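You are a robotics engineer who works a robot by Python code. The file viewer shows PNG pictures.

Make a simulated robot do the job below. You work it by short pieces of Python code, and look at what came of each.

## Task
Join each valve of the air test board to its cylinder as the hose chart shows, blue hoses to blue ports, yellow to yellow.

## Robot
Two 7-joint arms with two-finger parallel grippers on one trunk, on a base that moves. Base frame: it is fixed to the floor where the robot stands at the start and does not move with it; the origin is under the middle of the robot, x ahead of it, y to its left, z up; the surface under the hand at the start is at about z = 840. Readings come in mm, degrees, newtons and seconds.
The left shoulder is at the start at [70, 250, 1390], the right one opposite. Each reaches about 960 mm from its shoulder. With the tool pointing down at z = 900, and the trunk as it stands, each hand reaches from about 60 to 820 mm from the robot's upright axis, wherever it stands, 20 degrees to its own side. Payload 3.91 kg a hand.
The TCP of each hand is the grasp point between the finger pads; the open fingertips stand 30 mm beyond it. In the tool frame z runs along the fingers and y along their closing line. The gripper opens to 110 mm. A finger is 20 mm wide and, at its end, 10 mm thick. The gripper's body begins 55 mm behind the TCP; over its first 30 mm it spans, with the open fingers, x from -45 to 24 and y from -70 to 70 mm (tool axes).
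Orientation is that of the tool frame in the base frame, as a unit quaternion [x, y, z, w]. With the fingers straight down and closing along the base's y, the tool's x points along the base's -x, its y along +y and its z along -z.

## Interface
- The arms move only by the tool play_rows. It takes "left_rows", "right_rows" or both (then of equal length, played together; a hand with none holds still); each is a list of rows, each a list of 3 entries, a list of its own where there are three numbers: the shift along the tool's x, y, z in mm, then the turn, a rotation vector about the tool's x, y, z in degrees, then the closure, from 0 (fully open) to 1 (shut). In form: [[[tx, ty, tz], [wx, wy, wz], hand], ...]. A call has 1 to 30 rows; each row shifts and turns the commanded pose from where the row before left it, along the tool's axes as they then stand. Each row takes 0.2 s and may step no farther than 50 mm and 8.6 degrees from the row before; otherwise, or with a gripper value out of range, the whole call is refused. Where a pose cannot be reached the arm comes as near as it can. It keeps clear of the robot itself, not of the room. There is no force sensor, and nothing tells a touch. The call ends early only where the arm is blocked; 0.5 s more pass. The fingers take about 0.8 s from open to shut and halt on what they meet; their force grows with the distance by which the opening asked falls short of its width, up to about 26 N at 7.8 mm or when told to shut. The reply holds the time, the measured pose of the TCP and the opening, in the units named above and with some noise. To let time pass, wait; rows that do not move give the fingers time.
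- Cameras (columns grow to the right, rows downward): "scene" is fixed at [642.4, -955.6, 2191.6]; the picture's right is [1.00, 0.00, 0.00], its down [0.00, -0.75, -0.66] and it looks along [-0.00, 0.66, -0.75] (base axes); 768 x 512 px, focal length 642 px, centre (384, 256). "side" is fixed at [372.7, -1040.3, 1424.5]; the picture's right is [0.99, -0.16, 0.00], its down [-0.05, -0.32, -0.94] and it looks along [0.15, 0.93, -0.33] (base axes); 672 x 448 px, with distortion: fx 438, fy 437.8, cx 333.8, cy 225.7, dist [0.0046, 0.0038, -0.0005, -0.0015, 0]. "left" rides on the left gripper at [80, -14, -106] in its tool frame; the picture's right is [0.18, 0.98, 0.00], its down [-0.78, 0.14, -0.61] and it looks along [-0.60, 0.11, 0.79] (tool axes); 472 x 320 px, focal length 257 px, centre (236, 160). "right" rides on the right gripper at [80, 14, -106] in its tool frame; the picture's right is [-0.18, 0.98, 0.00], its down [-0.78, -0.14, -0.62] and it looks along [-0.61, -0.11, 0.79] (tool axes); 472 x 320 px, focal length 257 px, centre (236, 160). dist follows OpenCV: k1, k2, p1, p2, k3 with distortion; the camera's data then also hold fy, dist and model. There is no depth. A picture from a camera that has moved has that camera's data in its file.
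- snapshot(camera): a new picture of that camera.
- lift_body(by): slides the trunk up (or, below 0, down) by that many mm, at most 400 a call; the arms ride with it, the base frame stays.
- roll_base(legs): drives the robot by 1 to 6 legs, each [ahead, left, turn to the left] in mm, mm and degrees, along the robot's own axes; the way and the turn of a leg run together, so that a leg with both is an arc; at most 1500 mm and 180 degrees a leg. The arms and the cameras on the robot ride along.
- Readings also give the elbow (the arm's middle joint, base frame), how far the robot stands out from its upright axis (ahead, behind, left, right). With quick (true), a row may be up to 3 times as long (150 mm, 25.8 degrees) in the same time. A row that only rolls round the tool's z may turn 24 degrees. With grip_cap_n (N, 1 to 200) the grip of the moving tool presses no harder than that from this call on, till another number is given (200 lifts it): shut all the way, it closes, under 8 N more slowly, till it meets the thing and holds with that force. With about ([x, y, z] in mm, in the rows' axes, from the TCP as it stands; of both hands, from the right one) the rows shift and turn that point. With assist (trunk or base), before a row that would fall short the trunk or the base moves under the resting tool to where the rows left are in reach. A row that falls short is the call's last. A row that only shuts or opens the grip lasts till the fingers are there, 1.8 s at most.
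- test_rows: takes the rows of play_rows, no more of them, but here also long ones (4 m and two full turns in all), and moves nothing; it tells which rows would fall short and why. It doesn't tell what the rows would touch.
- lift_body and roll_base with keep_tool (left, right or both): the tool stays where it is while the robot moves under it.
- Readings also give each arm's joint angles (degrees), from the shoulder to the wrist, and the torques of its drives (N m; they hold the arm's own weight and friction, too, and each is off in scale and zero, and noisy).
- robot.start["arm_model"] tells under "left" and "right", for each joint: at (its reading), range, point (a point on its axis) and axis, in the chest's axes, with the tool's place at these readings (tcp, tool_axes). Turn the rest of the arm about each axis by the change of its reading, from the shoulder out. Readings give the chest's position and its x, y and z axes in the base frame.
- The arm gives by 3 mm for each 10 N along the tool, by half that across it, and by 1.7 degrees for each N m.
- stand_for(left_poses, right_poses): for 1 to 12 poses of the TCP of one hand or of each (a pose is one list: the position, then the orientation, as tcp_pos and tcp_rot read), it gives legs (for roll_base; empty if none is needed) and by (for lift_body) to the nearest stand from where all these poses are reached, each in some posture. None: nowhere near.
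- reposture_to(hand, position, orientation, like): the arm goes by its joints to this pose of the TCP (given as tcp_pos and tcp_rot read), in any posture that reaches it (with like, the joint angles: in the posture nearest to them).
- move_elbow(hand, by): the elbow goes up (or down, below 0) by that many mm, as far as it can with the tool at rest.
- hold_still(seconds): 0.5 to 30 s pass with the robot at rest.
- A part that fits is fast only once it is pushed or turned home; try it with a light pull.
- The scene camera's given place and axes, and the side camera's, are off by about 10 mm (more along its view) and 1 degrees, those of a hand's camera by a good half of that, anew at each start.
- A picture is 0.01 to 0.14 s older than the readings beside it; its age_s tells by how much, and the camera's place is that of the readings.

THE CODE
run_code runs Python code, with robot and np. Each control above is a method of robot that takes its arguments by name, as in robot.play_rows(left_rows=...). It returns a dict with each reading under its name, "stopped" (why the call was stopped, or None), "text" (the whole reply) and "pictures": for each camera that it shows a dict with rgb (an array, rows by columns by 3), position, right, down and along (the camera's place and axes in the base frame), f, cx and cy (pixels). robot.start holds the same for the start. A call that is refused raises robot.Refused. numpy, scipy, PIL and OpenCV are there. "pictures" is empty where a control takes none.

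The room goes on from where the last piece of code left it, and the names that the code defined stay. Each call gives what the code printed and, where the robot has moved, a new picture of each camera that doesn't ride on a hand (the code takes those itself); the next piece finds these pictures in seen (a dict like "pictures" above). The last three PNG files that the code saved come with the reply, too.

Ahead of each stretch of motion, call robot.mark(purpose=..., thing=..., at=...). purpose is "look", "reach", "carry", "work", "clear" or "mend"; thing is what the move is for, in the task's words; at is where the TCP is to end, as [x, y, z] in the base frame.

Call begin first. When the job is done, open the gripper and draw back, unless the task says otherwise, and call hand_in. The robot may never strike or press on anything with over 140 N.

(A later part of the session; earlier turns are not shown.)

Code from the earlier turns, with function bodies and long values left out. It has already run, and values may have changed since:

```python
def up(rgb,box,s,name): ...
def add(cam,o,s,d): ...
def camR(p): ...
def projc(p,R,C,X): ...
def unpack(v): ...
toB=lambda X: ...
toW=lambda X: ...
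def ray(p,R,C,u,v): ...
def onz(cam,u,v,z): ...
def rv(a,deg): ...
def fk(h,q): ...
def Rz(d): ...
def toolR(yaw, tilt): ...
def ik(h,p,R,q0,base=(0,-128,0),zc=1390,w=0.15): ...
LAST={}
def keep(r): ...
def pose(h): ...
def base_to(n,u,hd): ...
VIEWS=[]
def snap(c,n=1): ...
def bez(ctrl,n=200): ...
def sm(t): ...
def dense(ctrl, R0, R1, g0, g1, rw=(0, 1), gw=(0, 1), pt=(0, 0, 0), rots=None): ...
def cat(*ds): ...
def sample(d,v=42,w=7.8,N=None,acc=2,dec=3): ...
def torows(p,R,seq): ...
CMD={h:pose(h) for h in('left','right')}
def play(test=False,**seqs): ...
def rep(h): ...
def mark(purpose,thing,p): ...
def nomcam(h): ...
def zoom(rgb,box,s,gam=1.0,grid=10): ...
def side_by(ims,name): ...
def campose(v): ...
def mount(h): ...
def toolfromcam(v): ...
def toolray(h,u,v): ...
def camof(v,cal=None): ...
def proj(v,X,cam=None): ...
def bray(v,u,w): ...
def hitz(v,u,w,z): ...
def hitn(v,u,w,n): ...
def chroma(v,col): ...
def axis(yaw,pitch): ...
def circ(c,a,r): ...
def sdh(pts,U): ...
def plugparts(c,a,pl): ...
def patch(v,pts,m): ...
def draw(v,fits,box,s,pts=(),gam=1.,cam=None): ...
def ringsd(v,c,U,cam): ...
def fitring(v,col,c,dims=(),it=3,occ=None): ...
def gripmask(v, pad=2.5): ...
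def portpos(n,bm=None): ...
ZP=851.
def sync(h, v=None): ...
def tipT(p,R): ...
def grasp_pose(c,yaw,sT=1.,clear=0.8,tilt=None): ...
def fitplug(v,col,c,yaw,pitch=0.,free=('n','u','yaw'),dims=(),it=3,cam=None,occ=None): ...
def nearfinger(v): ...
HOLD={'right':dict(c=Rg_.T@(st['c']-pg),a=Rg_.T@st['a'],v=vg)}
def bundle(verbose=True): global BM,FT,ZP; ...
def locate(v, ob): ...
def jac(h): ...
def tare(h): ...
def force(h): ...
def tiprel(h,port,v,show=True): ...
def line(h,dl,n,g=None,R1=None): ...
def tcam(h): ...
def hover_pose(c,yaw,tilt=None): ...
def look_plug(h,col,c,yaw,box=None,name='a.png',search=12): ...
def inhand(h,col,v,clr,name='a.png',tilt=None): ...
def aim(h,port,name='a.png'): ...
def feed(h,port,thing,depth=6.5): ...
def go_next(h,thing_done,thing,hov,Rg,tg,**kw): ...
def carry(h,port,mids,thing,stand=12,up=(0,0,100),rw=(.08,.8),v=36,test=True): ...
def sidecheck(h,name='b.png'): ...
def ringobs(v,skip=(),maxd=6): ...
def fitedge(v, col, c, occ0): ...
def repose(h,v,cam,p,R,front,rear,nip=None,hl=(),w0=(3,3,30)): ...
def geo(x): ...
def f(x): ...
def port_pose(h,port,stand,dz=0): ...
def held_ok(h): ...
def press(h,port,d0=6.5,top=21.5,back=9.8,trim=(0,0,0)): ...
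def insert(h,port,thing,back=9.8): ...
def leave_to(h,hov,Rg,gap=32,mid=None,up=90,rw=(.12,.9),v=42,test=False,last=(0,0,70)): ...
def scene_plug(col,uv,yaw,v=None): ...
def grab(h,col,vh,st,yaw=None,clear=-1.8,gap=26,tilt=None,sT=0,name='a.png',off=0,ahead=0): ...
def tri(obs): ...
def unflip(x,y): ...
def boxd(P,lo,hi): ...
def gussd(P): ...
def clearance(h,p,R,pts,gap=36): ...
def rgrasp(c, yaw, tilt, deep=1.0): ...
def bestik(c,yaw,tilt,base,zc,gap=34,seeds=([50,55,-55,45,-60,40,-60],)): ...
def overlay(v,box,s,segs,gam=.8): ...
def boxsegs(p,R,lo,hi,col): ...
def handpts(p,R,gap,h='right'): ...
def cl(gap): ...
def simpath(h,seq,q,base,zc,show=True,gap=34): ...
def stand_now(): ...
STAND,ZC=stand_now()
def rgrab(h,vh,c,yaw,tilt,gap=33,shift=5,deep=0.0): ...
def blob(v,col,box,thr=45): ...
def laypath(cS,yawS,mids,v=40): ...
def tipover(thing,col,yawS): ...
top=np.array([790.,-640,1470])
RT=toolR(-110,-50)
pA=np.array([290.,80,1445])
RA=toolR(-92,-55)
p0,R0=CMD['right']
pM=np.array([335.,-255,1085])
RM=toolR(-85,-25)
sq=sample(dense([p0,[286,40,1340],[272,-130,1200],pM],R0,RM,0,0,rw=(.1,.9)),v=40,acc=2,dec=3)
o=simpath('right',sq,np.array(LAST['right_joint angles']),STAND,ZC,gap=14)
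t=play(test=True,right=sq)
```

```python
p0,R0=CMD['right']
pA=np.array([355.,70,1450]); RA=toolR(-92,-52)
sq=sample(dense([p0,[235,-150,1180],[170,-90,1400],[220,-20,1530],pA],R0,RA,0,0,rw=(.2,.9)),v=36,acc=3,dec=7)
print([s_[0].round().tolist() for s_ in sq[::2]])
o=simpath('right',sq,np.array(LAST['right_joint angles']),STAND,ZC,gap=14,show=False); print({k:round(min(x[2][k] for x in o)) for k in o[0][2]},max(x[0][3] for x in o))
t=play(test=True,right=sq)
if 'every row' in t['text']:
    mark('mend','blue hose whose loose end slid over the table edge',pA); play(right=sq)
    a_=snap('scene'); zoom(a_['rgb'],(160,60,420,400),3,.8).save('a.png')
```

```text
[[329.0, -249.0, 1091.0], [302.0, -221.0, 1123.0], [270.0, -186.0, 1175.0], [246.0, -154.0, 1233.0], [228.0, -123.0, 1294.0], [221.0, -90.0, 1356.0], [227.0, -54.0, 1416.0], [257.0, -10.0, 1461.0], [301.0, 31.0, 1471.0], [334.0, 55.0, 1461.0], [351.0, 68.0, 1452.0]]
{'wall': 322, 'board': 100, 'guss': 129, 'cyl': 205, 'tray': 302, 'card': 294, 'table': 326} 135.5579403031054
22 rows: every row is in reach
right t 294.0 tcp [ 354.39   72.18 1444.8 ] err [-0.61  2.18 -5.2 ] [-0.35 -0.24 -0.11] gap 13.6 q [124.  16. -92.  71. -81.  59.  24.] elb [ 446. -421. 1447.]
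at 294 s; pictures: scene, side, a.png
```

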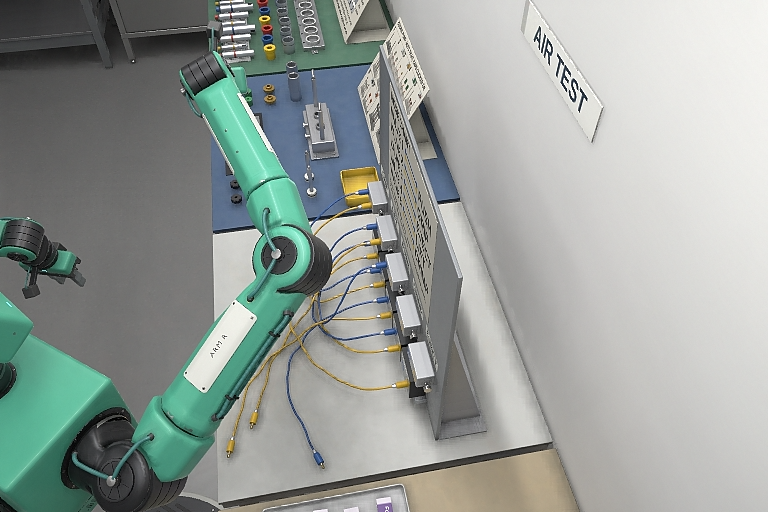

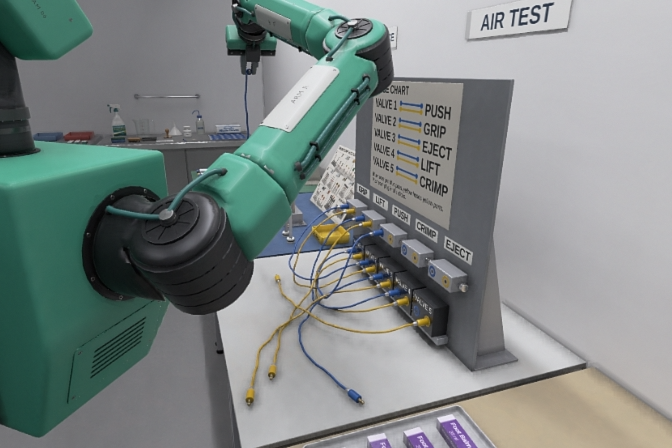

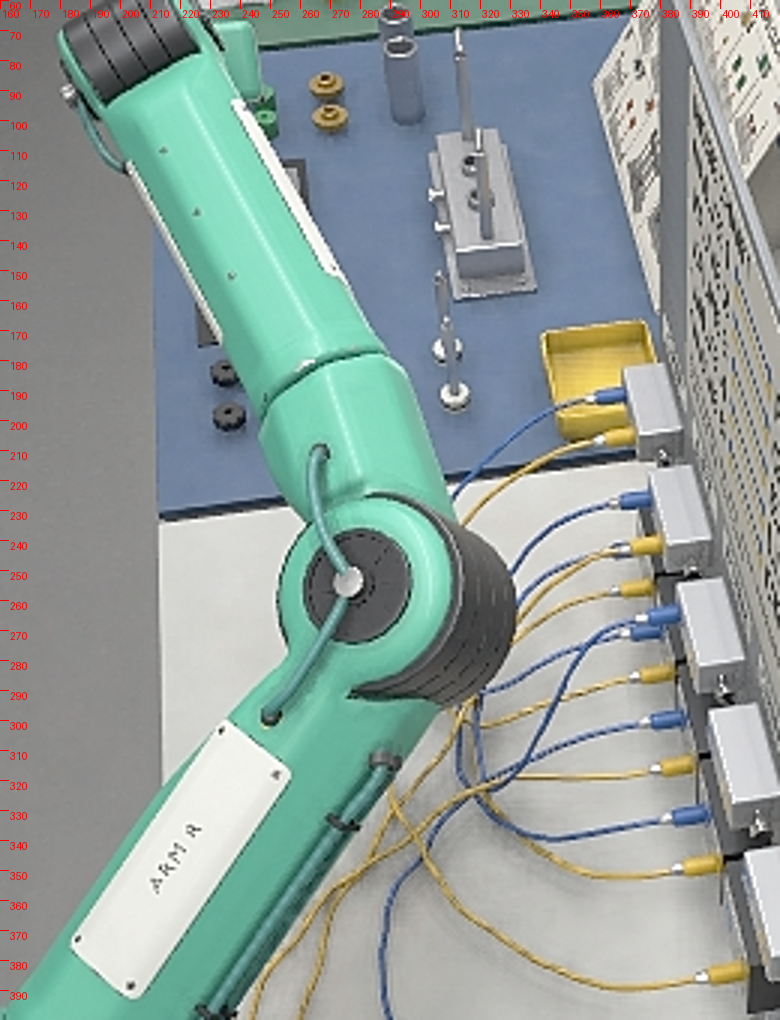

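```python
vl=snap('left'); vr=snap('right')
side_by([zoom(vl['rgb'],(0,0,472,320),2,.8),zoom(vr['rgb'],(0,0,472,320),2,.8)],'a.png')
```

```text
at 298 s; pictures: a.png
```

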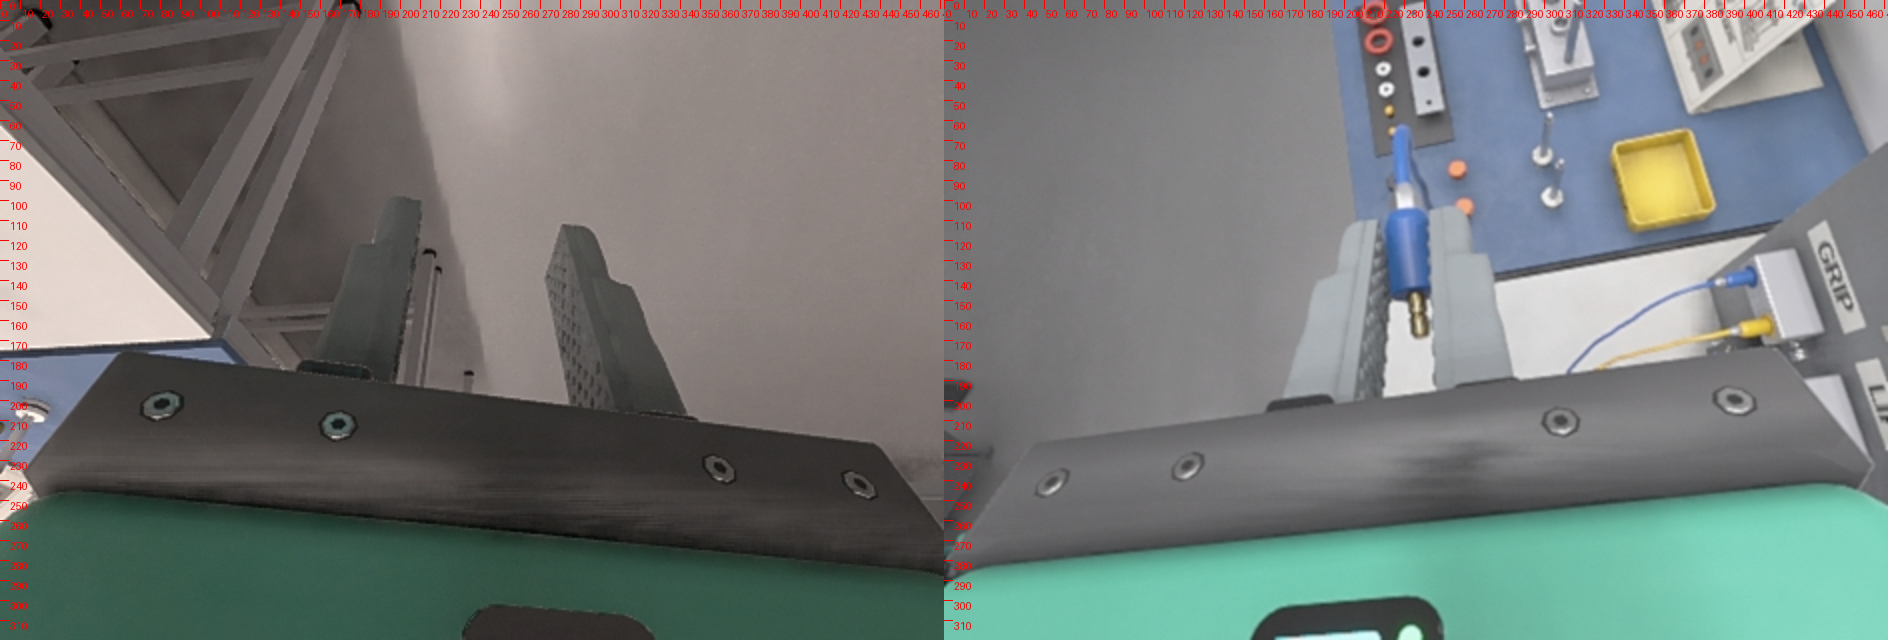

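```python
p0,R0=CMD['right']
pM=np.array([362.,-170,1220]); RM=toolR(-90,-45)
sq=sample(dense([p0,[355,25,1385],[356,-80,1295],pM],R0,RM,0,0,rw=(.1,.9)),v=36,acc=2,dec=3)
t=play(test=True,right=sq)
if 'every row' in t['text']:
    mark('carry','blue hose from behind the board',[510,-420,870]); play(right=sq)
    ps_=snap('scene',1); vr=snap('right'); side_by([zoom(ps_['rgb'],(190,200,450,412),3,.8),zoom(vr['rgb'],(60,0,412,220),3,.8)],'b.png')
```

```text
12 rows: every row is in reach
right t 303.7 tcp [ 361.27 -169.33 1216.6 ] err [-0.73  0.67 -3.4 ] [-0.1  -0.06 -0.29] gap 13.6 q [ 121.   51. -104.  127.  -99.   52.   46.] elb [ 551. -625. 1366.]
at 304 s; pictures: scene, side, b.png
```

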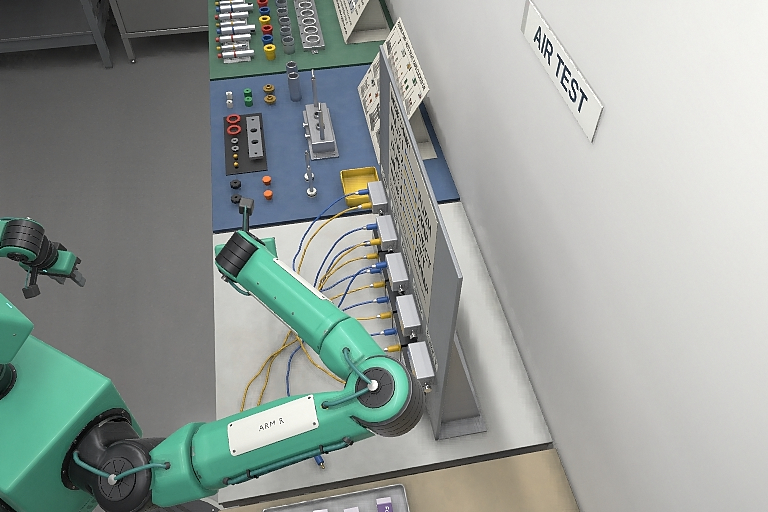

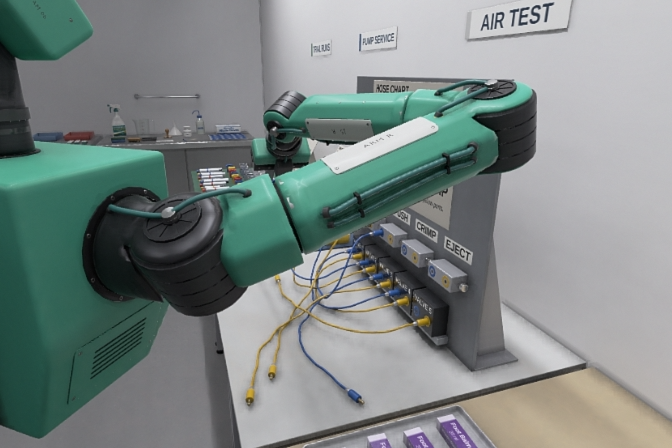

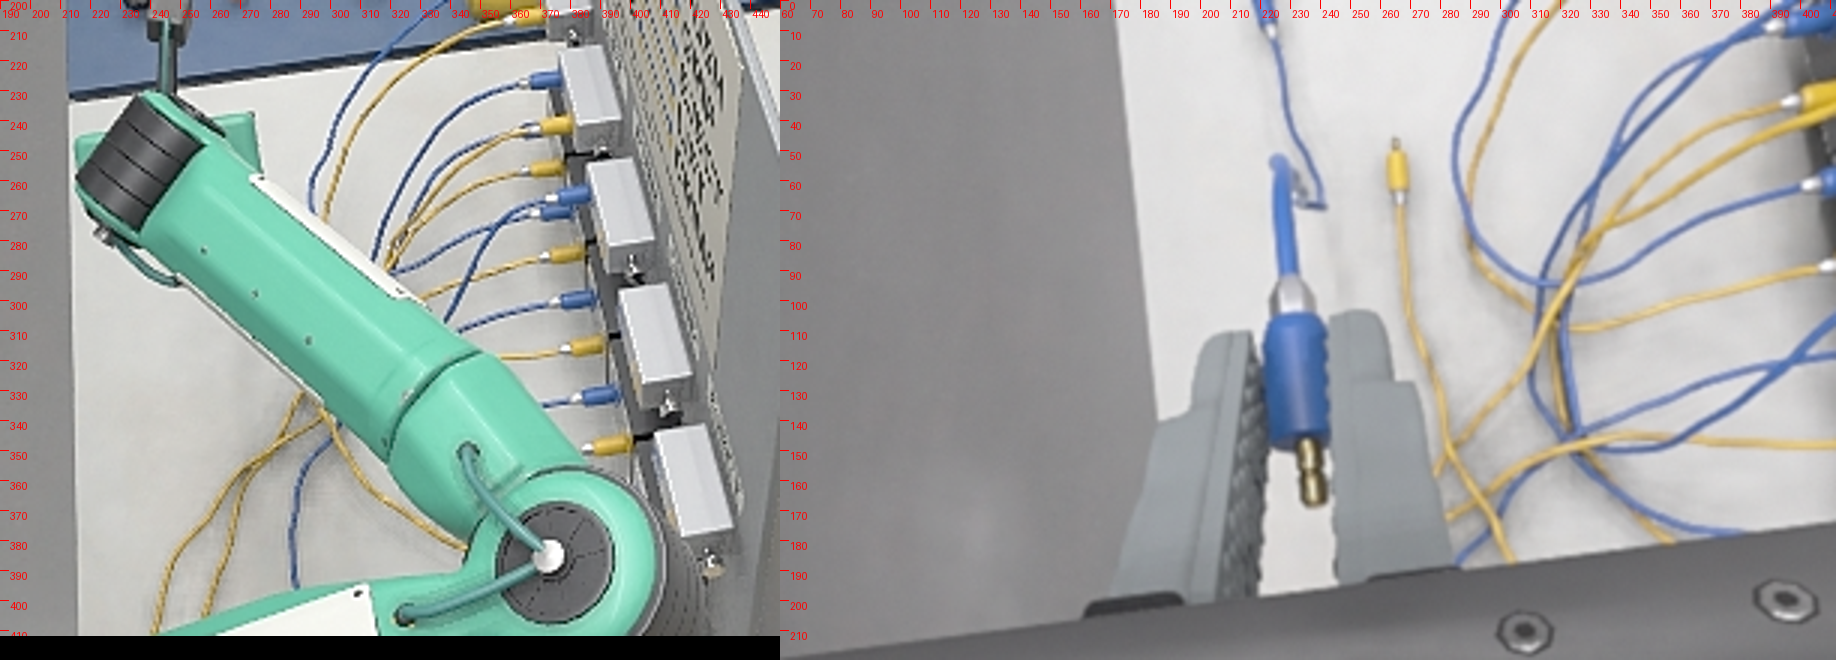

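```python
cS=np.array([505.,-412,ZP])
sq,gS,RS=laypath(cS,-66,[[360,-260,1110],[420,-350,985]],v=36)
o=simpath('right',sq,np.array(LAST['right_joint angles']),STAND,ZC,gap=14,show=False); print({k:round(min(x[2][k] for x in o)) for k in o[0][2]},max(x[0][3] for x in o))
t=play(test=True,right=sq)
if 'every row' in t['text'] and max(x[0][3] for x in o)<142:
    mark('carry','blue hose from behind the board',gS); play(right=sq)
    vr=snap('right',3); zoom(vr['rgb'],(0,0,472,260),2,.8).save('a.png')
    ps_=snap('scene',3); zoom(ps_['rgb'],(190,200,450,512),4,.8).save('b.png')
```

```text
{'wall': 323, 'board': 101, 'guss': 128, 'cyl': 71, 'tray': 33, 'card': 175, 'table': 74} 139.43589503318927
17 rows: every row is in reach
right t 307.4 tcp [ 515.62 -429.57  868.5 ] err [ 3.59 -1.77 -0.71] [-0.08 -0.23 -0.14] gap 13.6 q [  87.   89. -126.  112.  -41.   27.  -88.] elb [ 498. -849. 1219.]
at 307 s; pictures: scene, side, a.png, b.png
```

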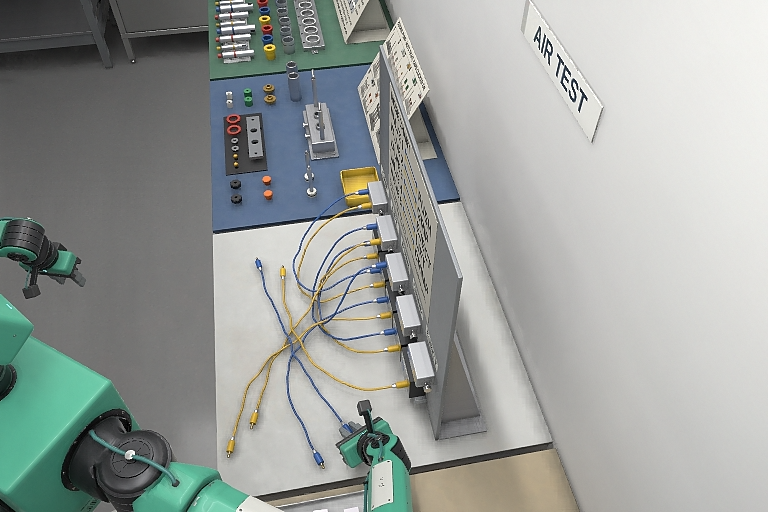

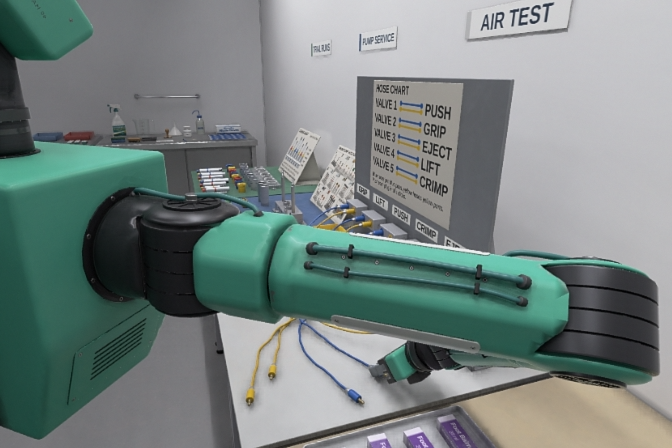

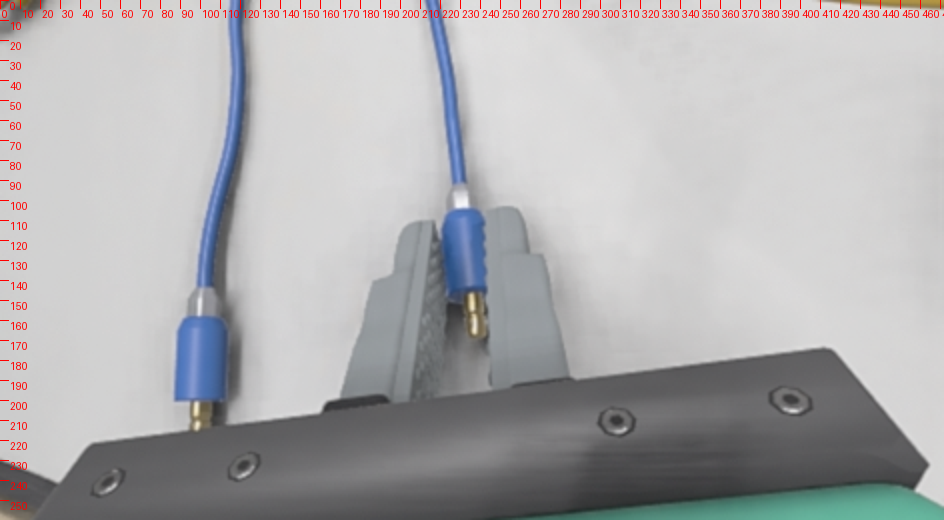

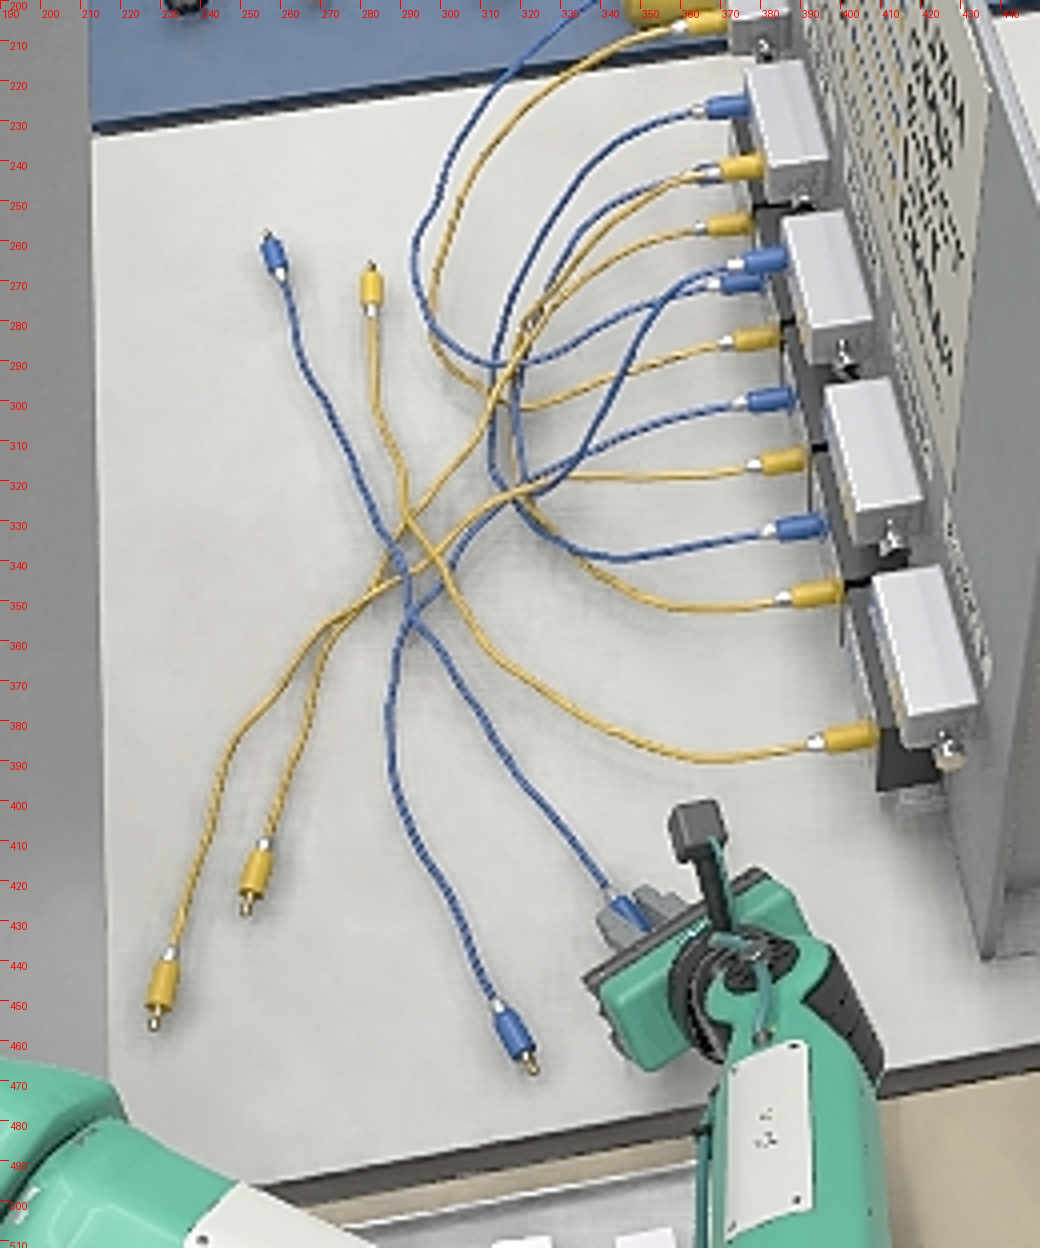

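```python
vh,st=tipover('blue hose for valve 5, forward grip','B',-66)
```

```text
11 rows: every row is in reach
right t 311.2 tcp [ 498.77 -393.03  909.5 ] err [-1.37  1.48 -0.25] [-0.17 -0.16 -0.17] gap 31.5 q [  96.   55. -122.  116. -100.   92.   -1.] elb [ 574. -628. 1246.]
plug [ 502.04 -414.34  847.62] -63.3 0.16
at 311 s; pictures: scene, side, a.png
```

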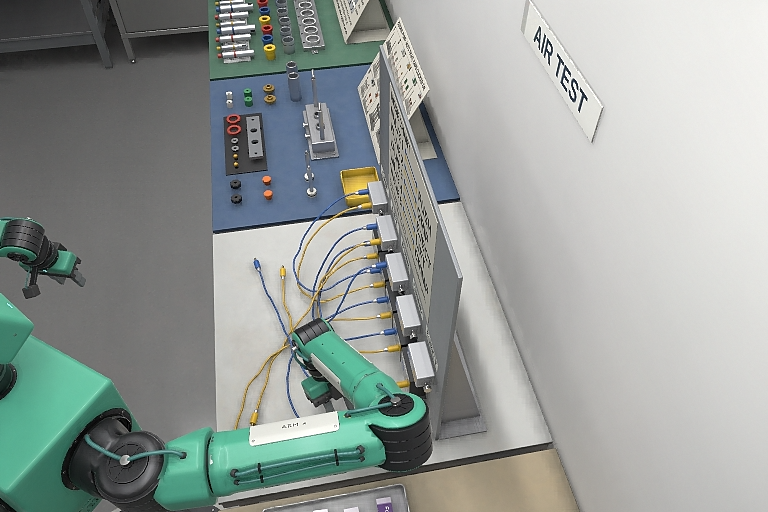

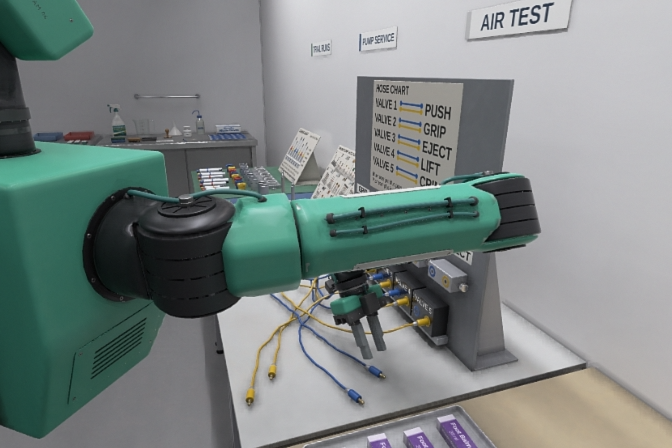

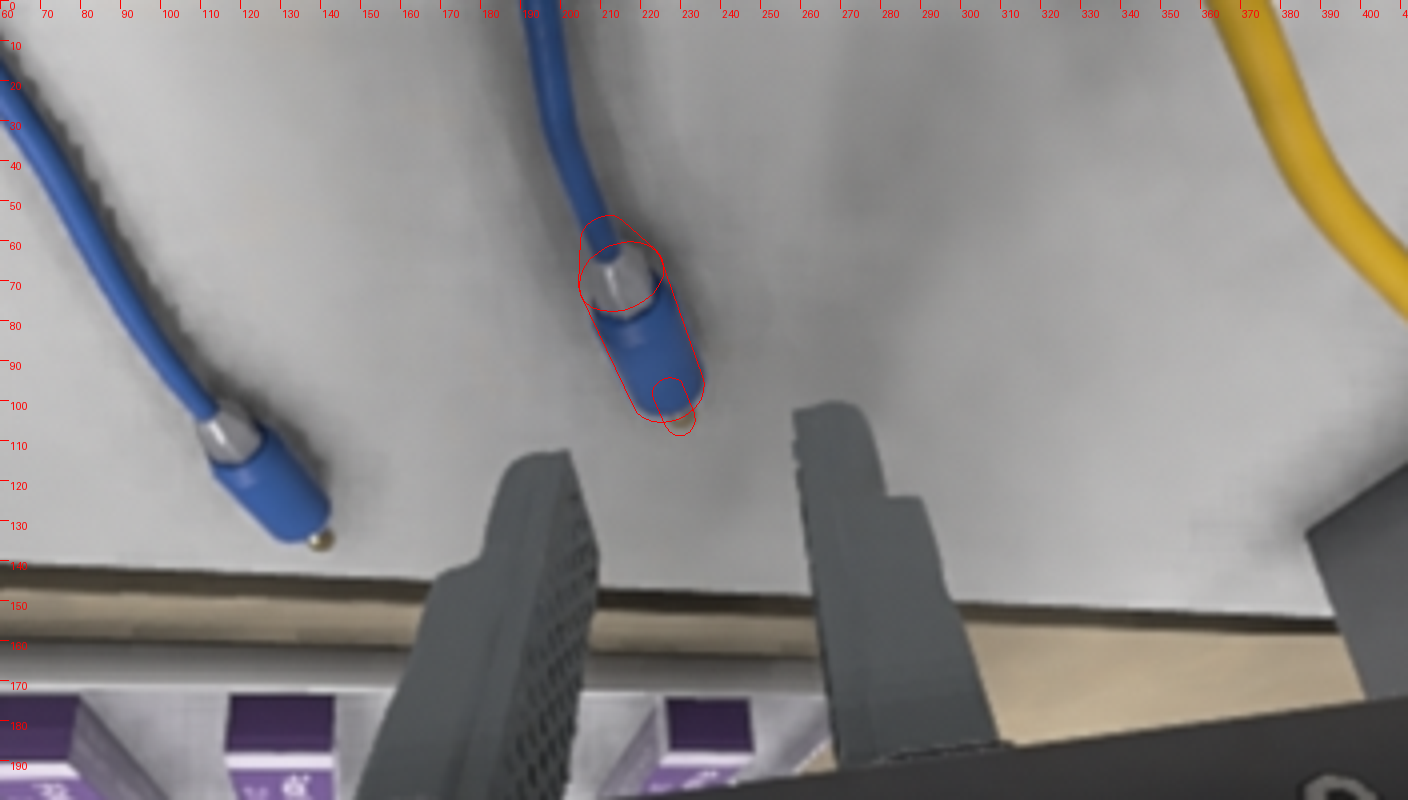

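```python
v=grab('right','B',vh,st,sT=.5); print(held_ok('right'))
```

```text
right t 312.8 tcp [ 496.54 -403.3   870.9 ] err [ 0.91 -1.15  0.75] [-0.03 -0.17 -0.16] gap 13.5 q [  92.   54. -124.  115. -105.   88.   -1.] elb [ 572. -625. 1229.]
force [ 2.32 -0.21 -6.61] [-1.3   1.1  -1.56 -1.17 -0.42 -0.46 -0.02] corner over table -0.96
in hand [ 0.57 -0.25 26.45] yaw off -0.4 rms 0.18
True
at 313 s; pictures: scene, side, a.png
```

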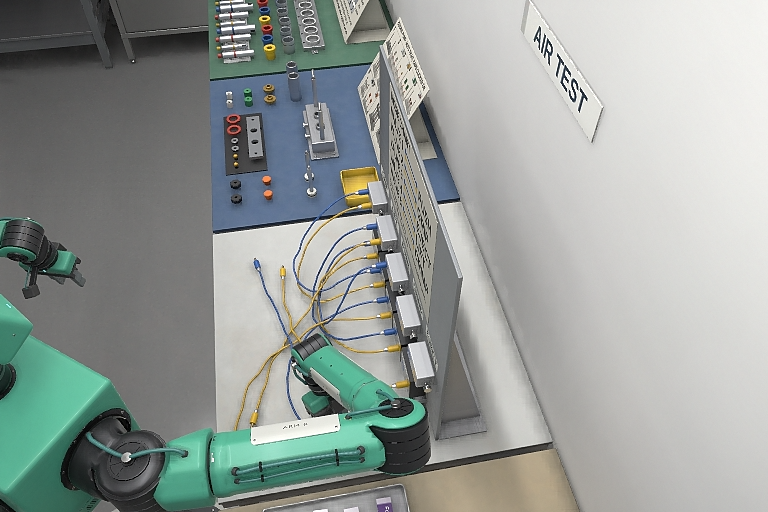

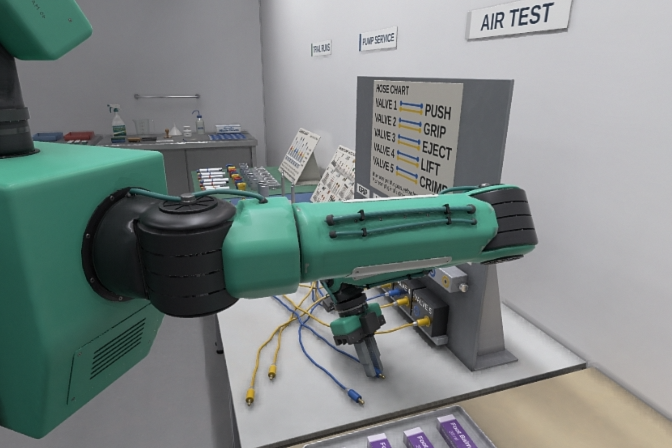

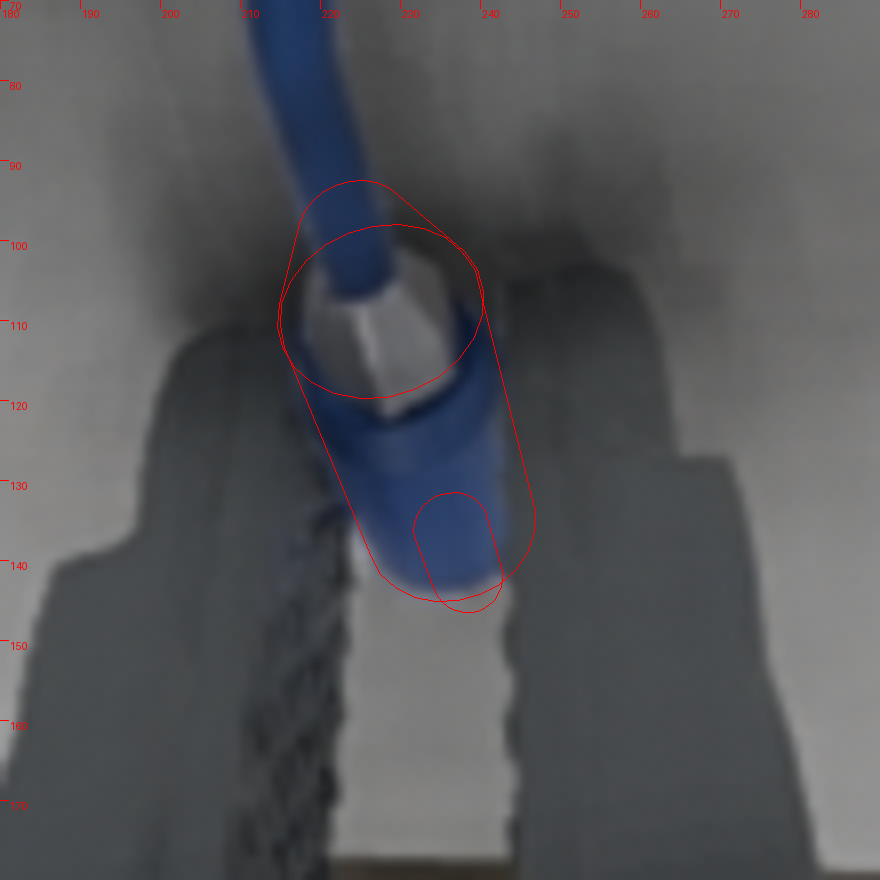

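```python
p_,R_=toolfromcam(v)
c_,a_,mod=repose('right',v,None,p_,R_,144.4,122.6,w0=(1.5,1.,30))
HOLD['right'].update(c=c_,a=a_); draw(v,[mod],(180,70,290,180),6).save('d.png')
v=carry('right','V5b',[[500,-340,950]],'blue hose to valve 5',up=(-5,8,60),v=28,rw=(.05,.8))
sidecheck('right')
ps_=snap('scene',3); sd_=snap('side',3); side_by([zoom(ps_['rgb'],(210,200,430,490),4,.8),zoom(sd_['rgb'],(230,190,450,420),4,.8)],'c.png')
```

```text
c [ 0.04  0.   26.63] tilt 32.4 res [-0.04 -0.07 -0.51 -0.21  0.14]
13 rows: every row is in reach
right t 315.8 tcp [ 606.98 -304.88  921.7 ] err [ 2.12 -1.09  0.61] [-0.03 -0.    0.07] gap 13.5 q [  99.   55. -126.  110. -127.   74.  -62.] elb [ 572. -625. 1258.]
tip-port [-10.66  -0.52  -1.09] axis [ 1. -0. -0.] rings 2 0.23 [ 0.05 -0.84 -0.4 ]
at 316 s; pictures: scene, side, a.png, b.png, c.png
```

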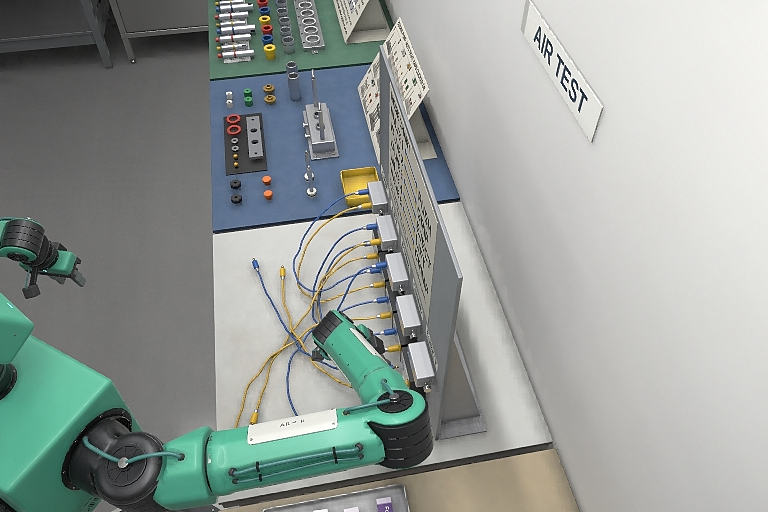

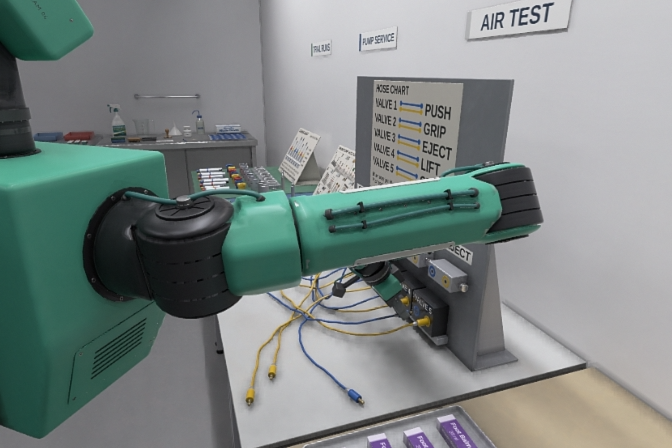

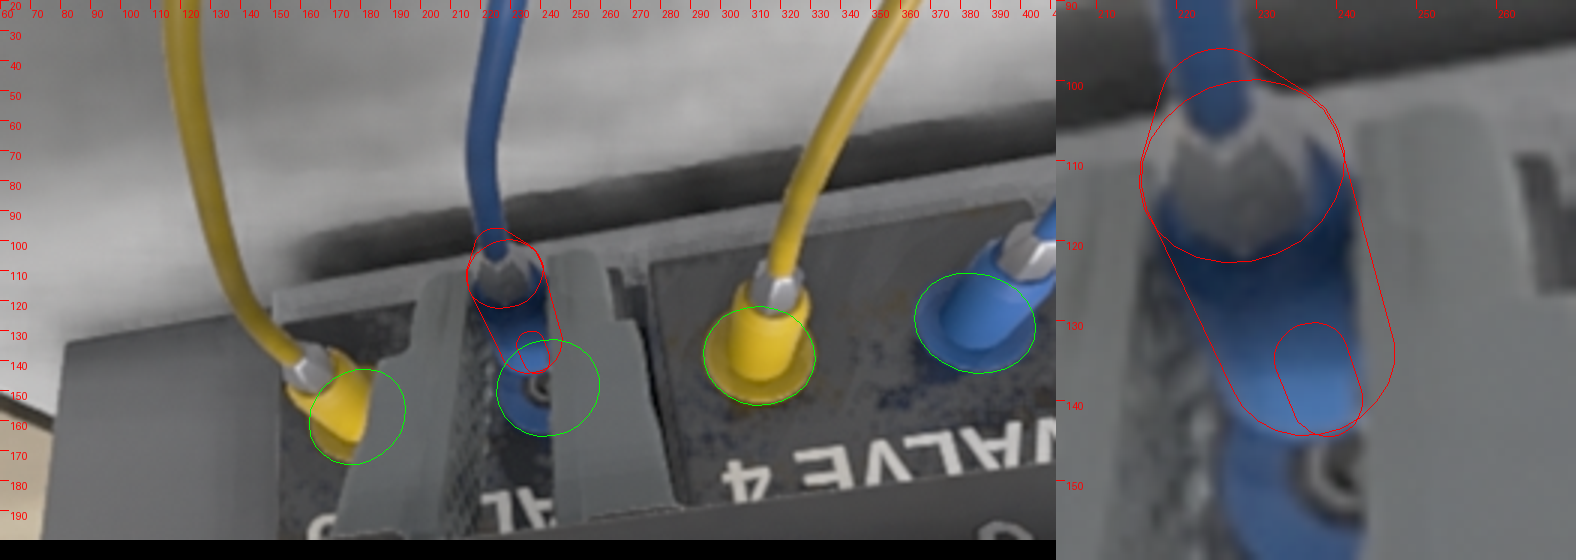

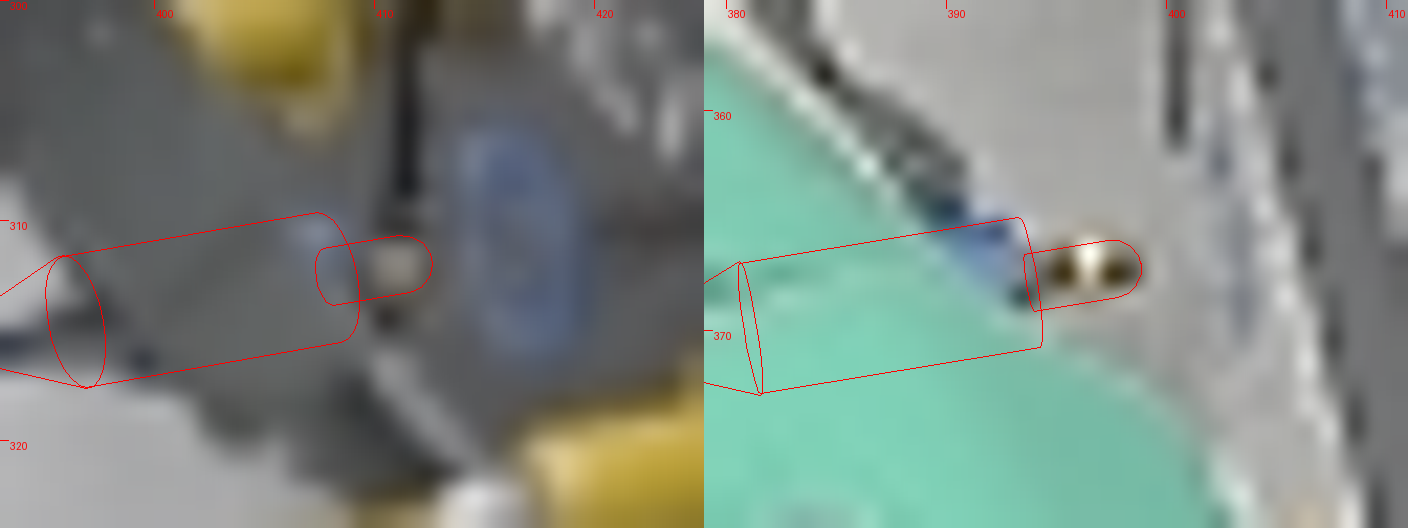

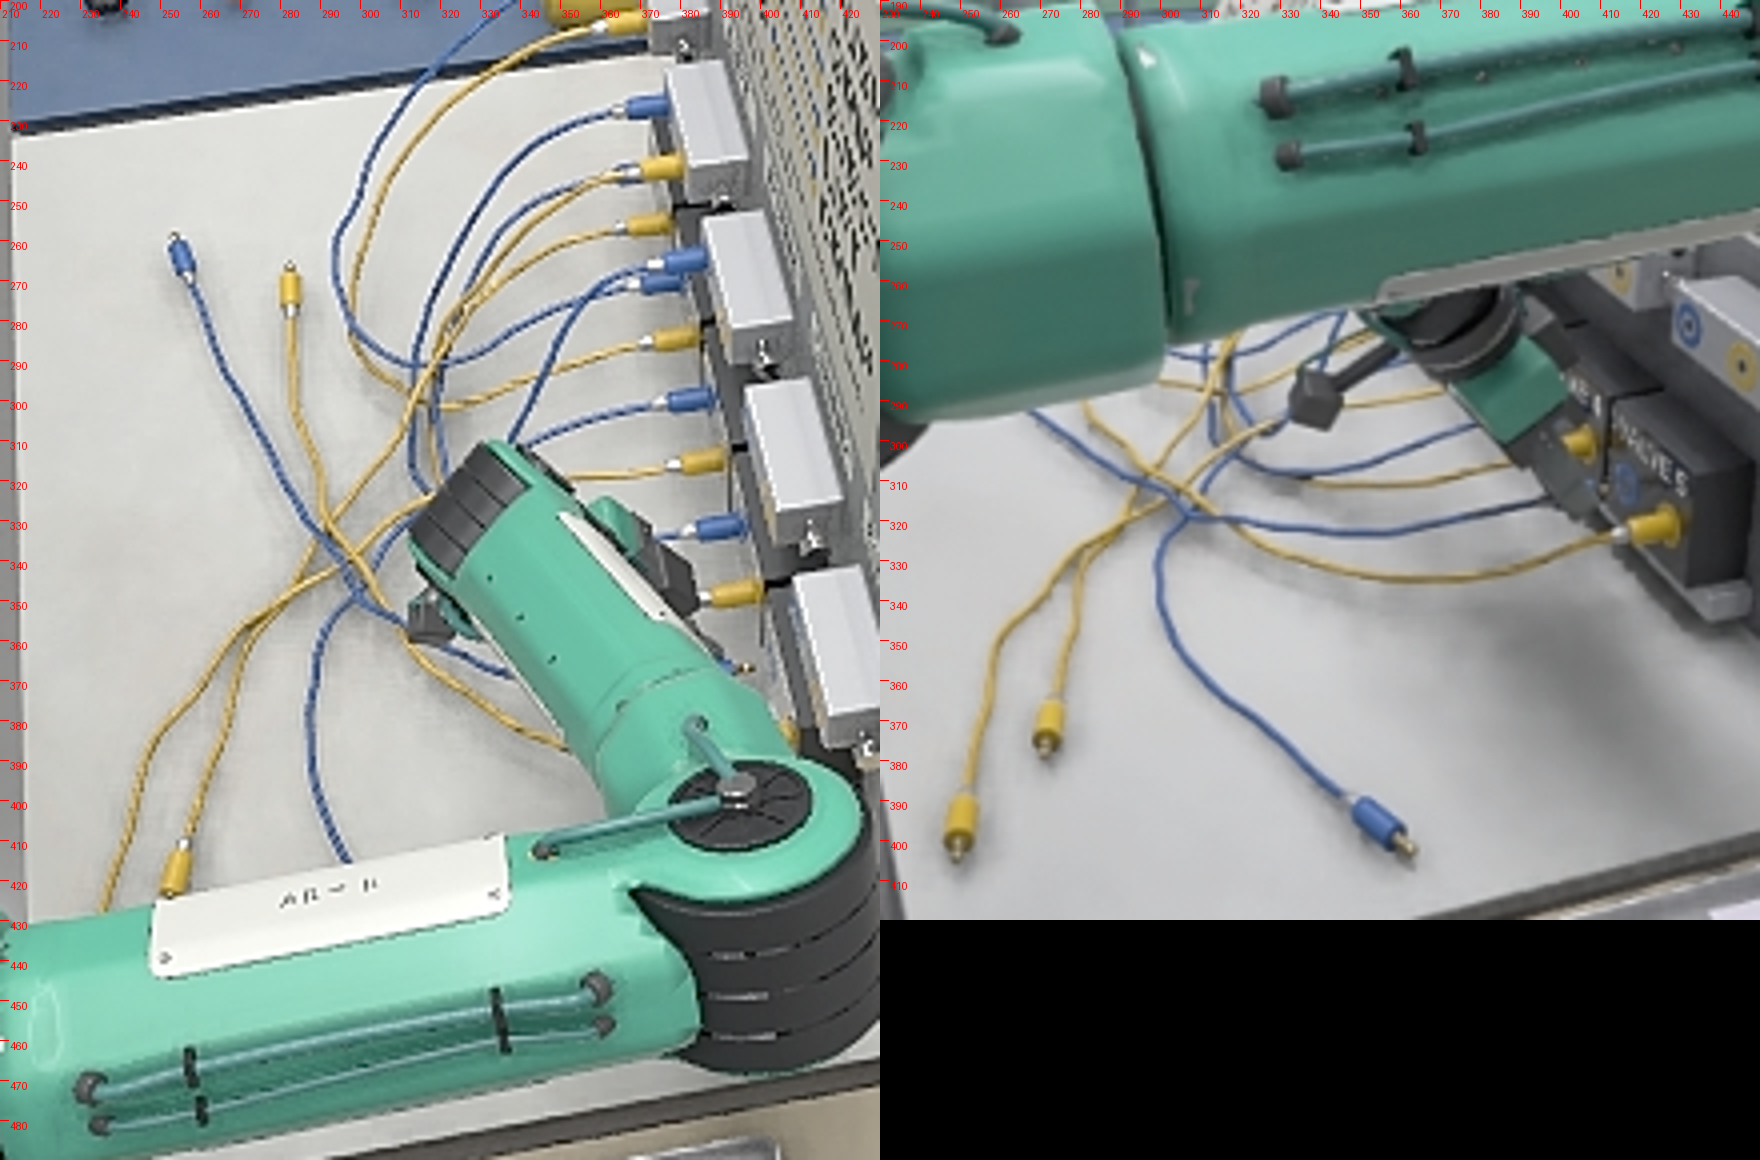

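```python
ok=insert('right','V5b','blue hose into the valve 5 blue port')
ps_=snap('scene',4); sB=scene_plug('B',(255.5,267),100); sY=scene_plug('Y',(282.5,272),85)
zoom(ps_['rgb'],(220,220,380,380),6,.8).save('a.png')
```

```text
right t 317.0 tcp [ 621.25 -303.69  921.6 ] err [-2.11  0.2   0.51] [-0.18 -0.1   0.14] gap 13.5 q [  98.   55. -124.  108. -127.   74.  -64.] elb [ 571. -631. 1257.]
tip-port [ 3.62  0.43 -0.12] axis [ 1. -0. -0.] rings 2 0.17 [ 0.7  -0.61 -0.52]
force [ 1.63 -1.88  2.4 ]
right t 318.6 tcp [ 630.57 -304.42  921.8 ] err [ 3.91 -0.3   0.64] [-0.08 -0.47  0.06] gap 13.5 q [  98.   56. -124.  107. -128.   74.  -65.] elb [ 570. -633. 1256.]
tip-port [12.16  0.28  0.09] axis [ 1.   -0.    0.01] rings 3 0.22 [-0.13 -1.62 -1.35]
force [-5.46 -2.02  1.93]
HOME
scene plug [339.47  96.37 847.62] 101.3 0.07
scene plug [405.6   70.86 847.62] 86.3 0.06
at 319 s; pictures: scene, side, c.png, a.png
```

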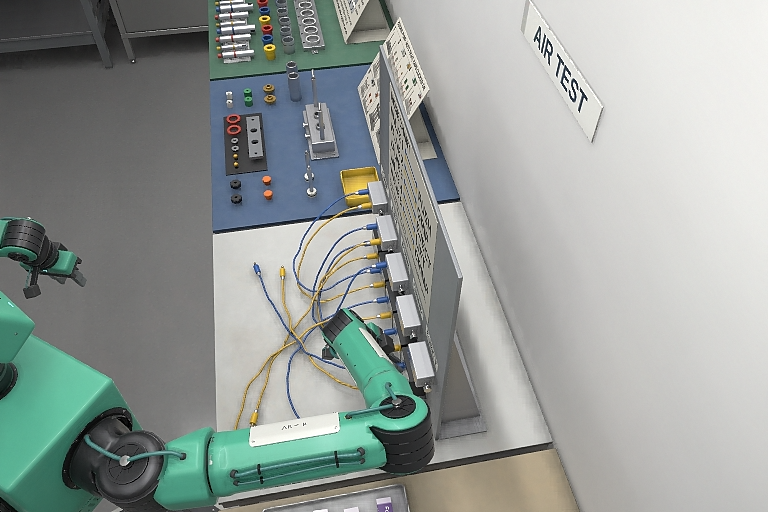

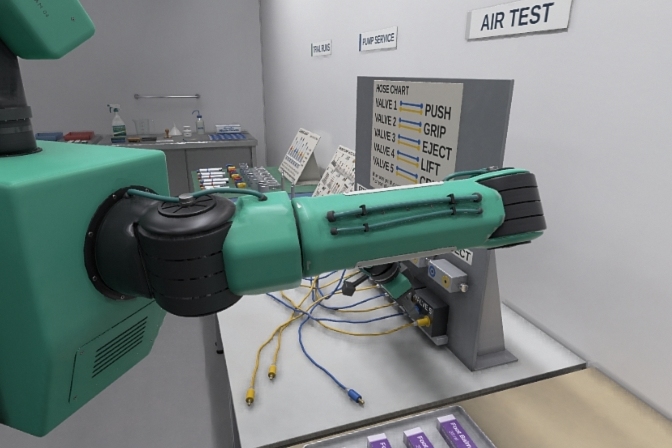

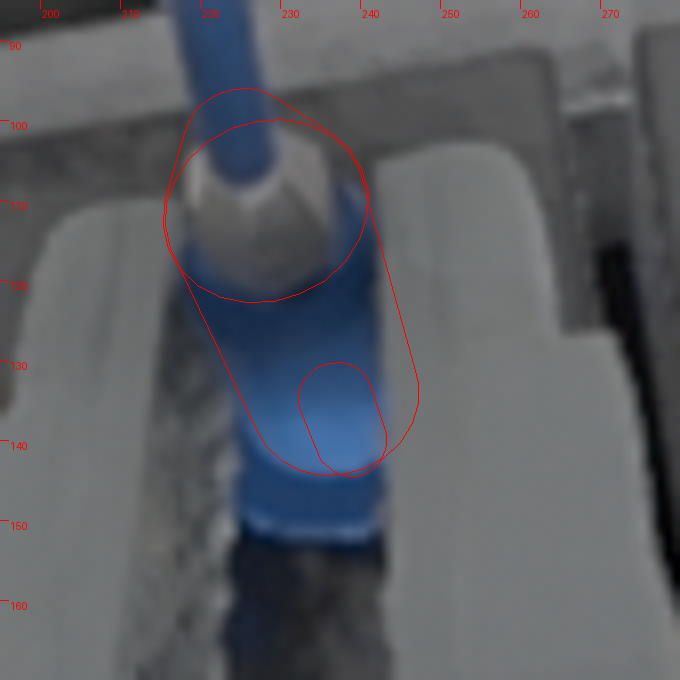

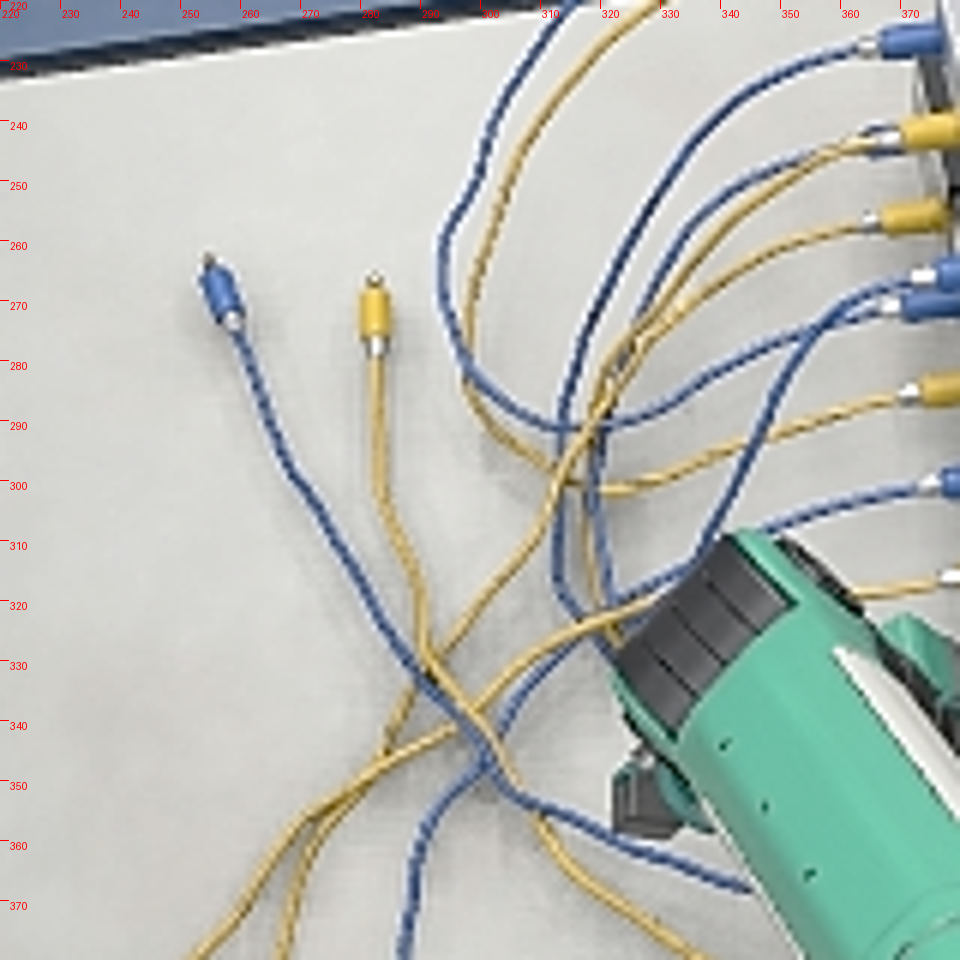

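```python
print([(w['id'],w['cam']) for w in VIEWS[-45:]])
def lift3(va,pa,vb,pb):
    pb=np.array(pb,float); S=np.vstack([pb[i]+(pb[i+1]-pb[i])*np.linspace(0,1,30)[:,None] for i in range(len(pb)-1)]); out=[]
    for uv in pa:
        Z=np.arange(842,1040,1.5); P=np.array([hitz(va,*uv,z) for z in Z]); Q=proj(vb,P)
        d=np.linalg.norm(Q[:,None]-S[None],axis=2).min(1); k=np.argmin(d); out.append(np.r_[P[k],d[k]])
    return np.array(out)
sA=[w for w in VIEWS if w['cam']=='side' and 155<w['id']<175]; print([w['id'] for w in sA])
zoom(sA[-1]['rgb'],(275,195,365,300),10,.8).save('a.png')
zoom(ps_['rgb'],(275,185,365,310),9,.8).save('b.png')
for nm,s_,yaw in(('B',sB,101),('B',sB,92),('Y',sY,80)):
    hov,Rg,tg=hover_pose(s_['c'],yaw); q_,e_,pts_=ik('right',tg,Rg,np.array([90,10,-110,70,-110,40,-150.]),STAND,ZC); print(nm,yaw,q_.round(),round(e_,1),pts_[[3,5]].round().tolist())
```

```text
[(166, 'scene'), (167, 'side'), (168, 'scene'), (169, 'side'), (170, 'scene'), (171, 'side'), (172, 'scene'), (173, 'side'), (174, 'scene'), (175, 'side'), (176, 'right'), (177, 'scene'), (178, 'right'), (179, 'right'), (180, 'right'), (181, 'side'), (182, 'scene'), (183, 'scene'), (184, 'side'), (185, 'right'), (186, 'right'), (187, 'scene'), (188, 'right'), (189, 'right'), (190, 'right'), (191, 'side'), (192, 'scene'), (193, 'scene'), (194, 'scene'), (195, 'left'), (196, 'right'), (197, 'scene'), (198, 'right'), (199, 'right'), (200, 'scene'), (201, 'right'), (202, 'right'), (203, 'right'), (204, 'side'), (205, 'scene'), (206, 'scene'), (207, 'side'), (208, 'right'), (209, 'right'), (210, 'scene')]
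[158, 167, 169, 171, 173]
B 101 [  79.   10. -102.   67. -100.   45. -169.] 0.0 [[457.0, -343.0, 1153.0], [359.0, -4.0, 1041.0]]
B 92 [  80.    9. -104.   69. -107.   46. -153.] 0.0 [[454.0, -339.0, 1158.0], [343.0, -6.0, 1041.0]]
Y 80 [  80.   15. -104.   71. -112.   48. -142.] 0.0 [[480.0, -368.0, 1161.0], [388.0, -30.0, 1041.0]]
at 319 s; pictures: a.png, b.png
```

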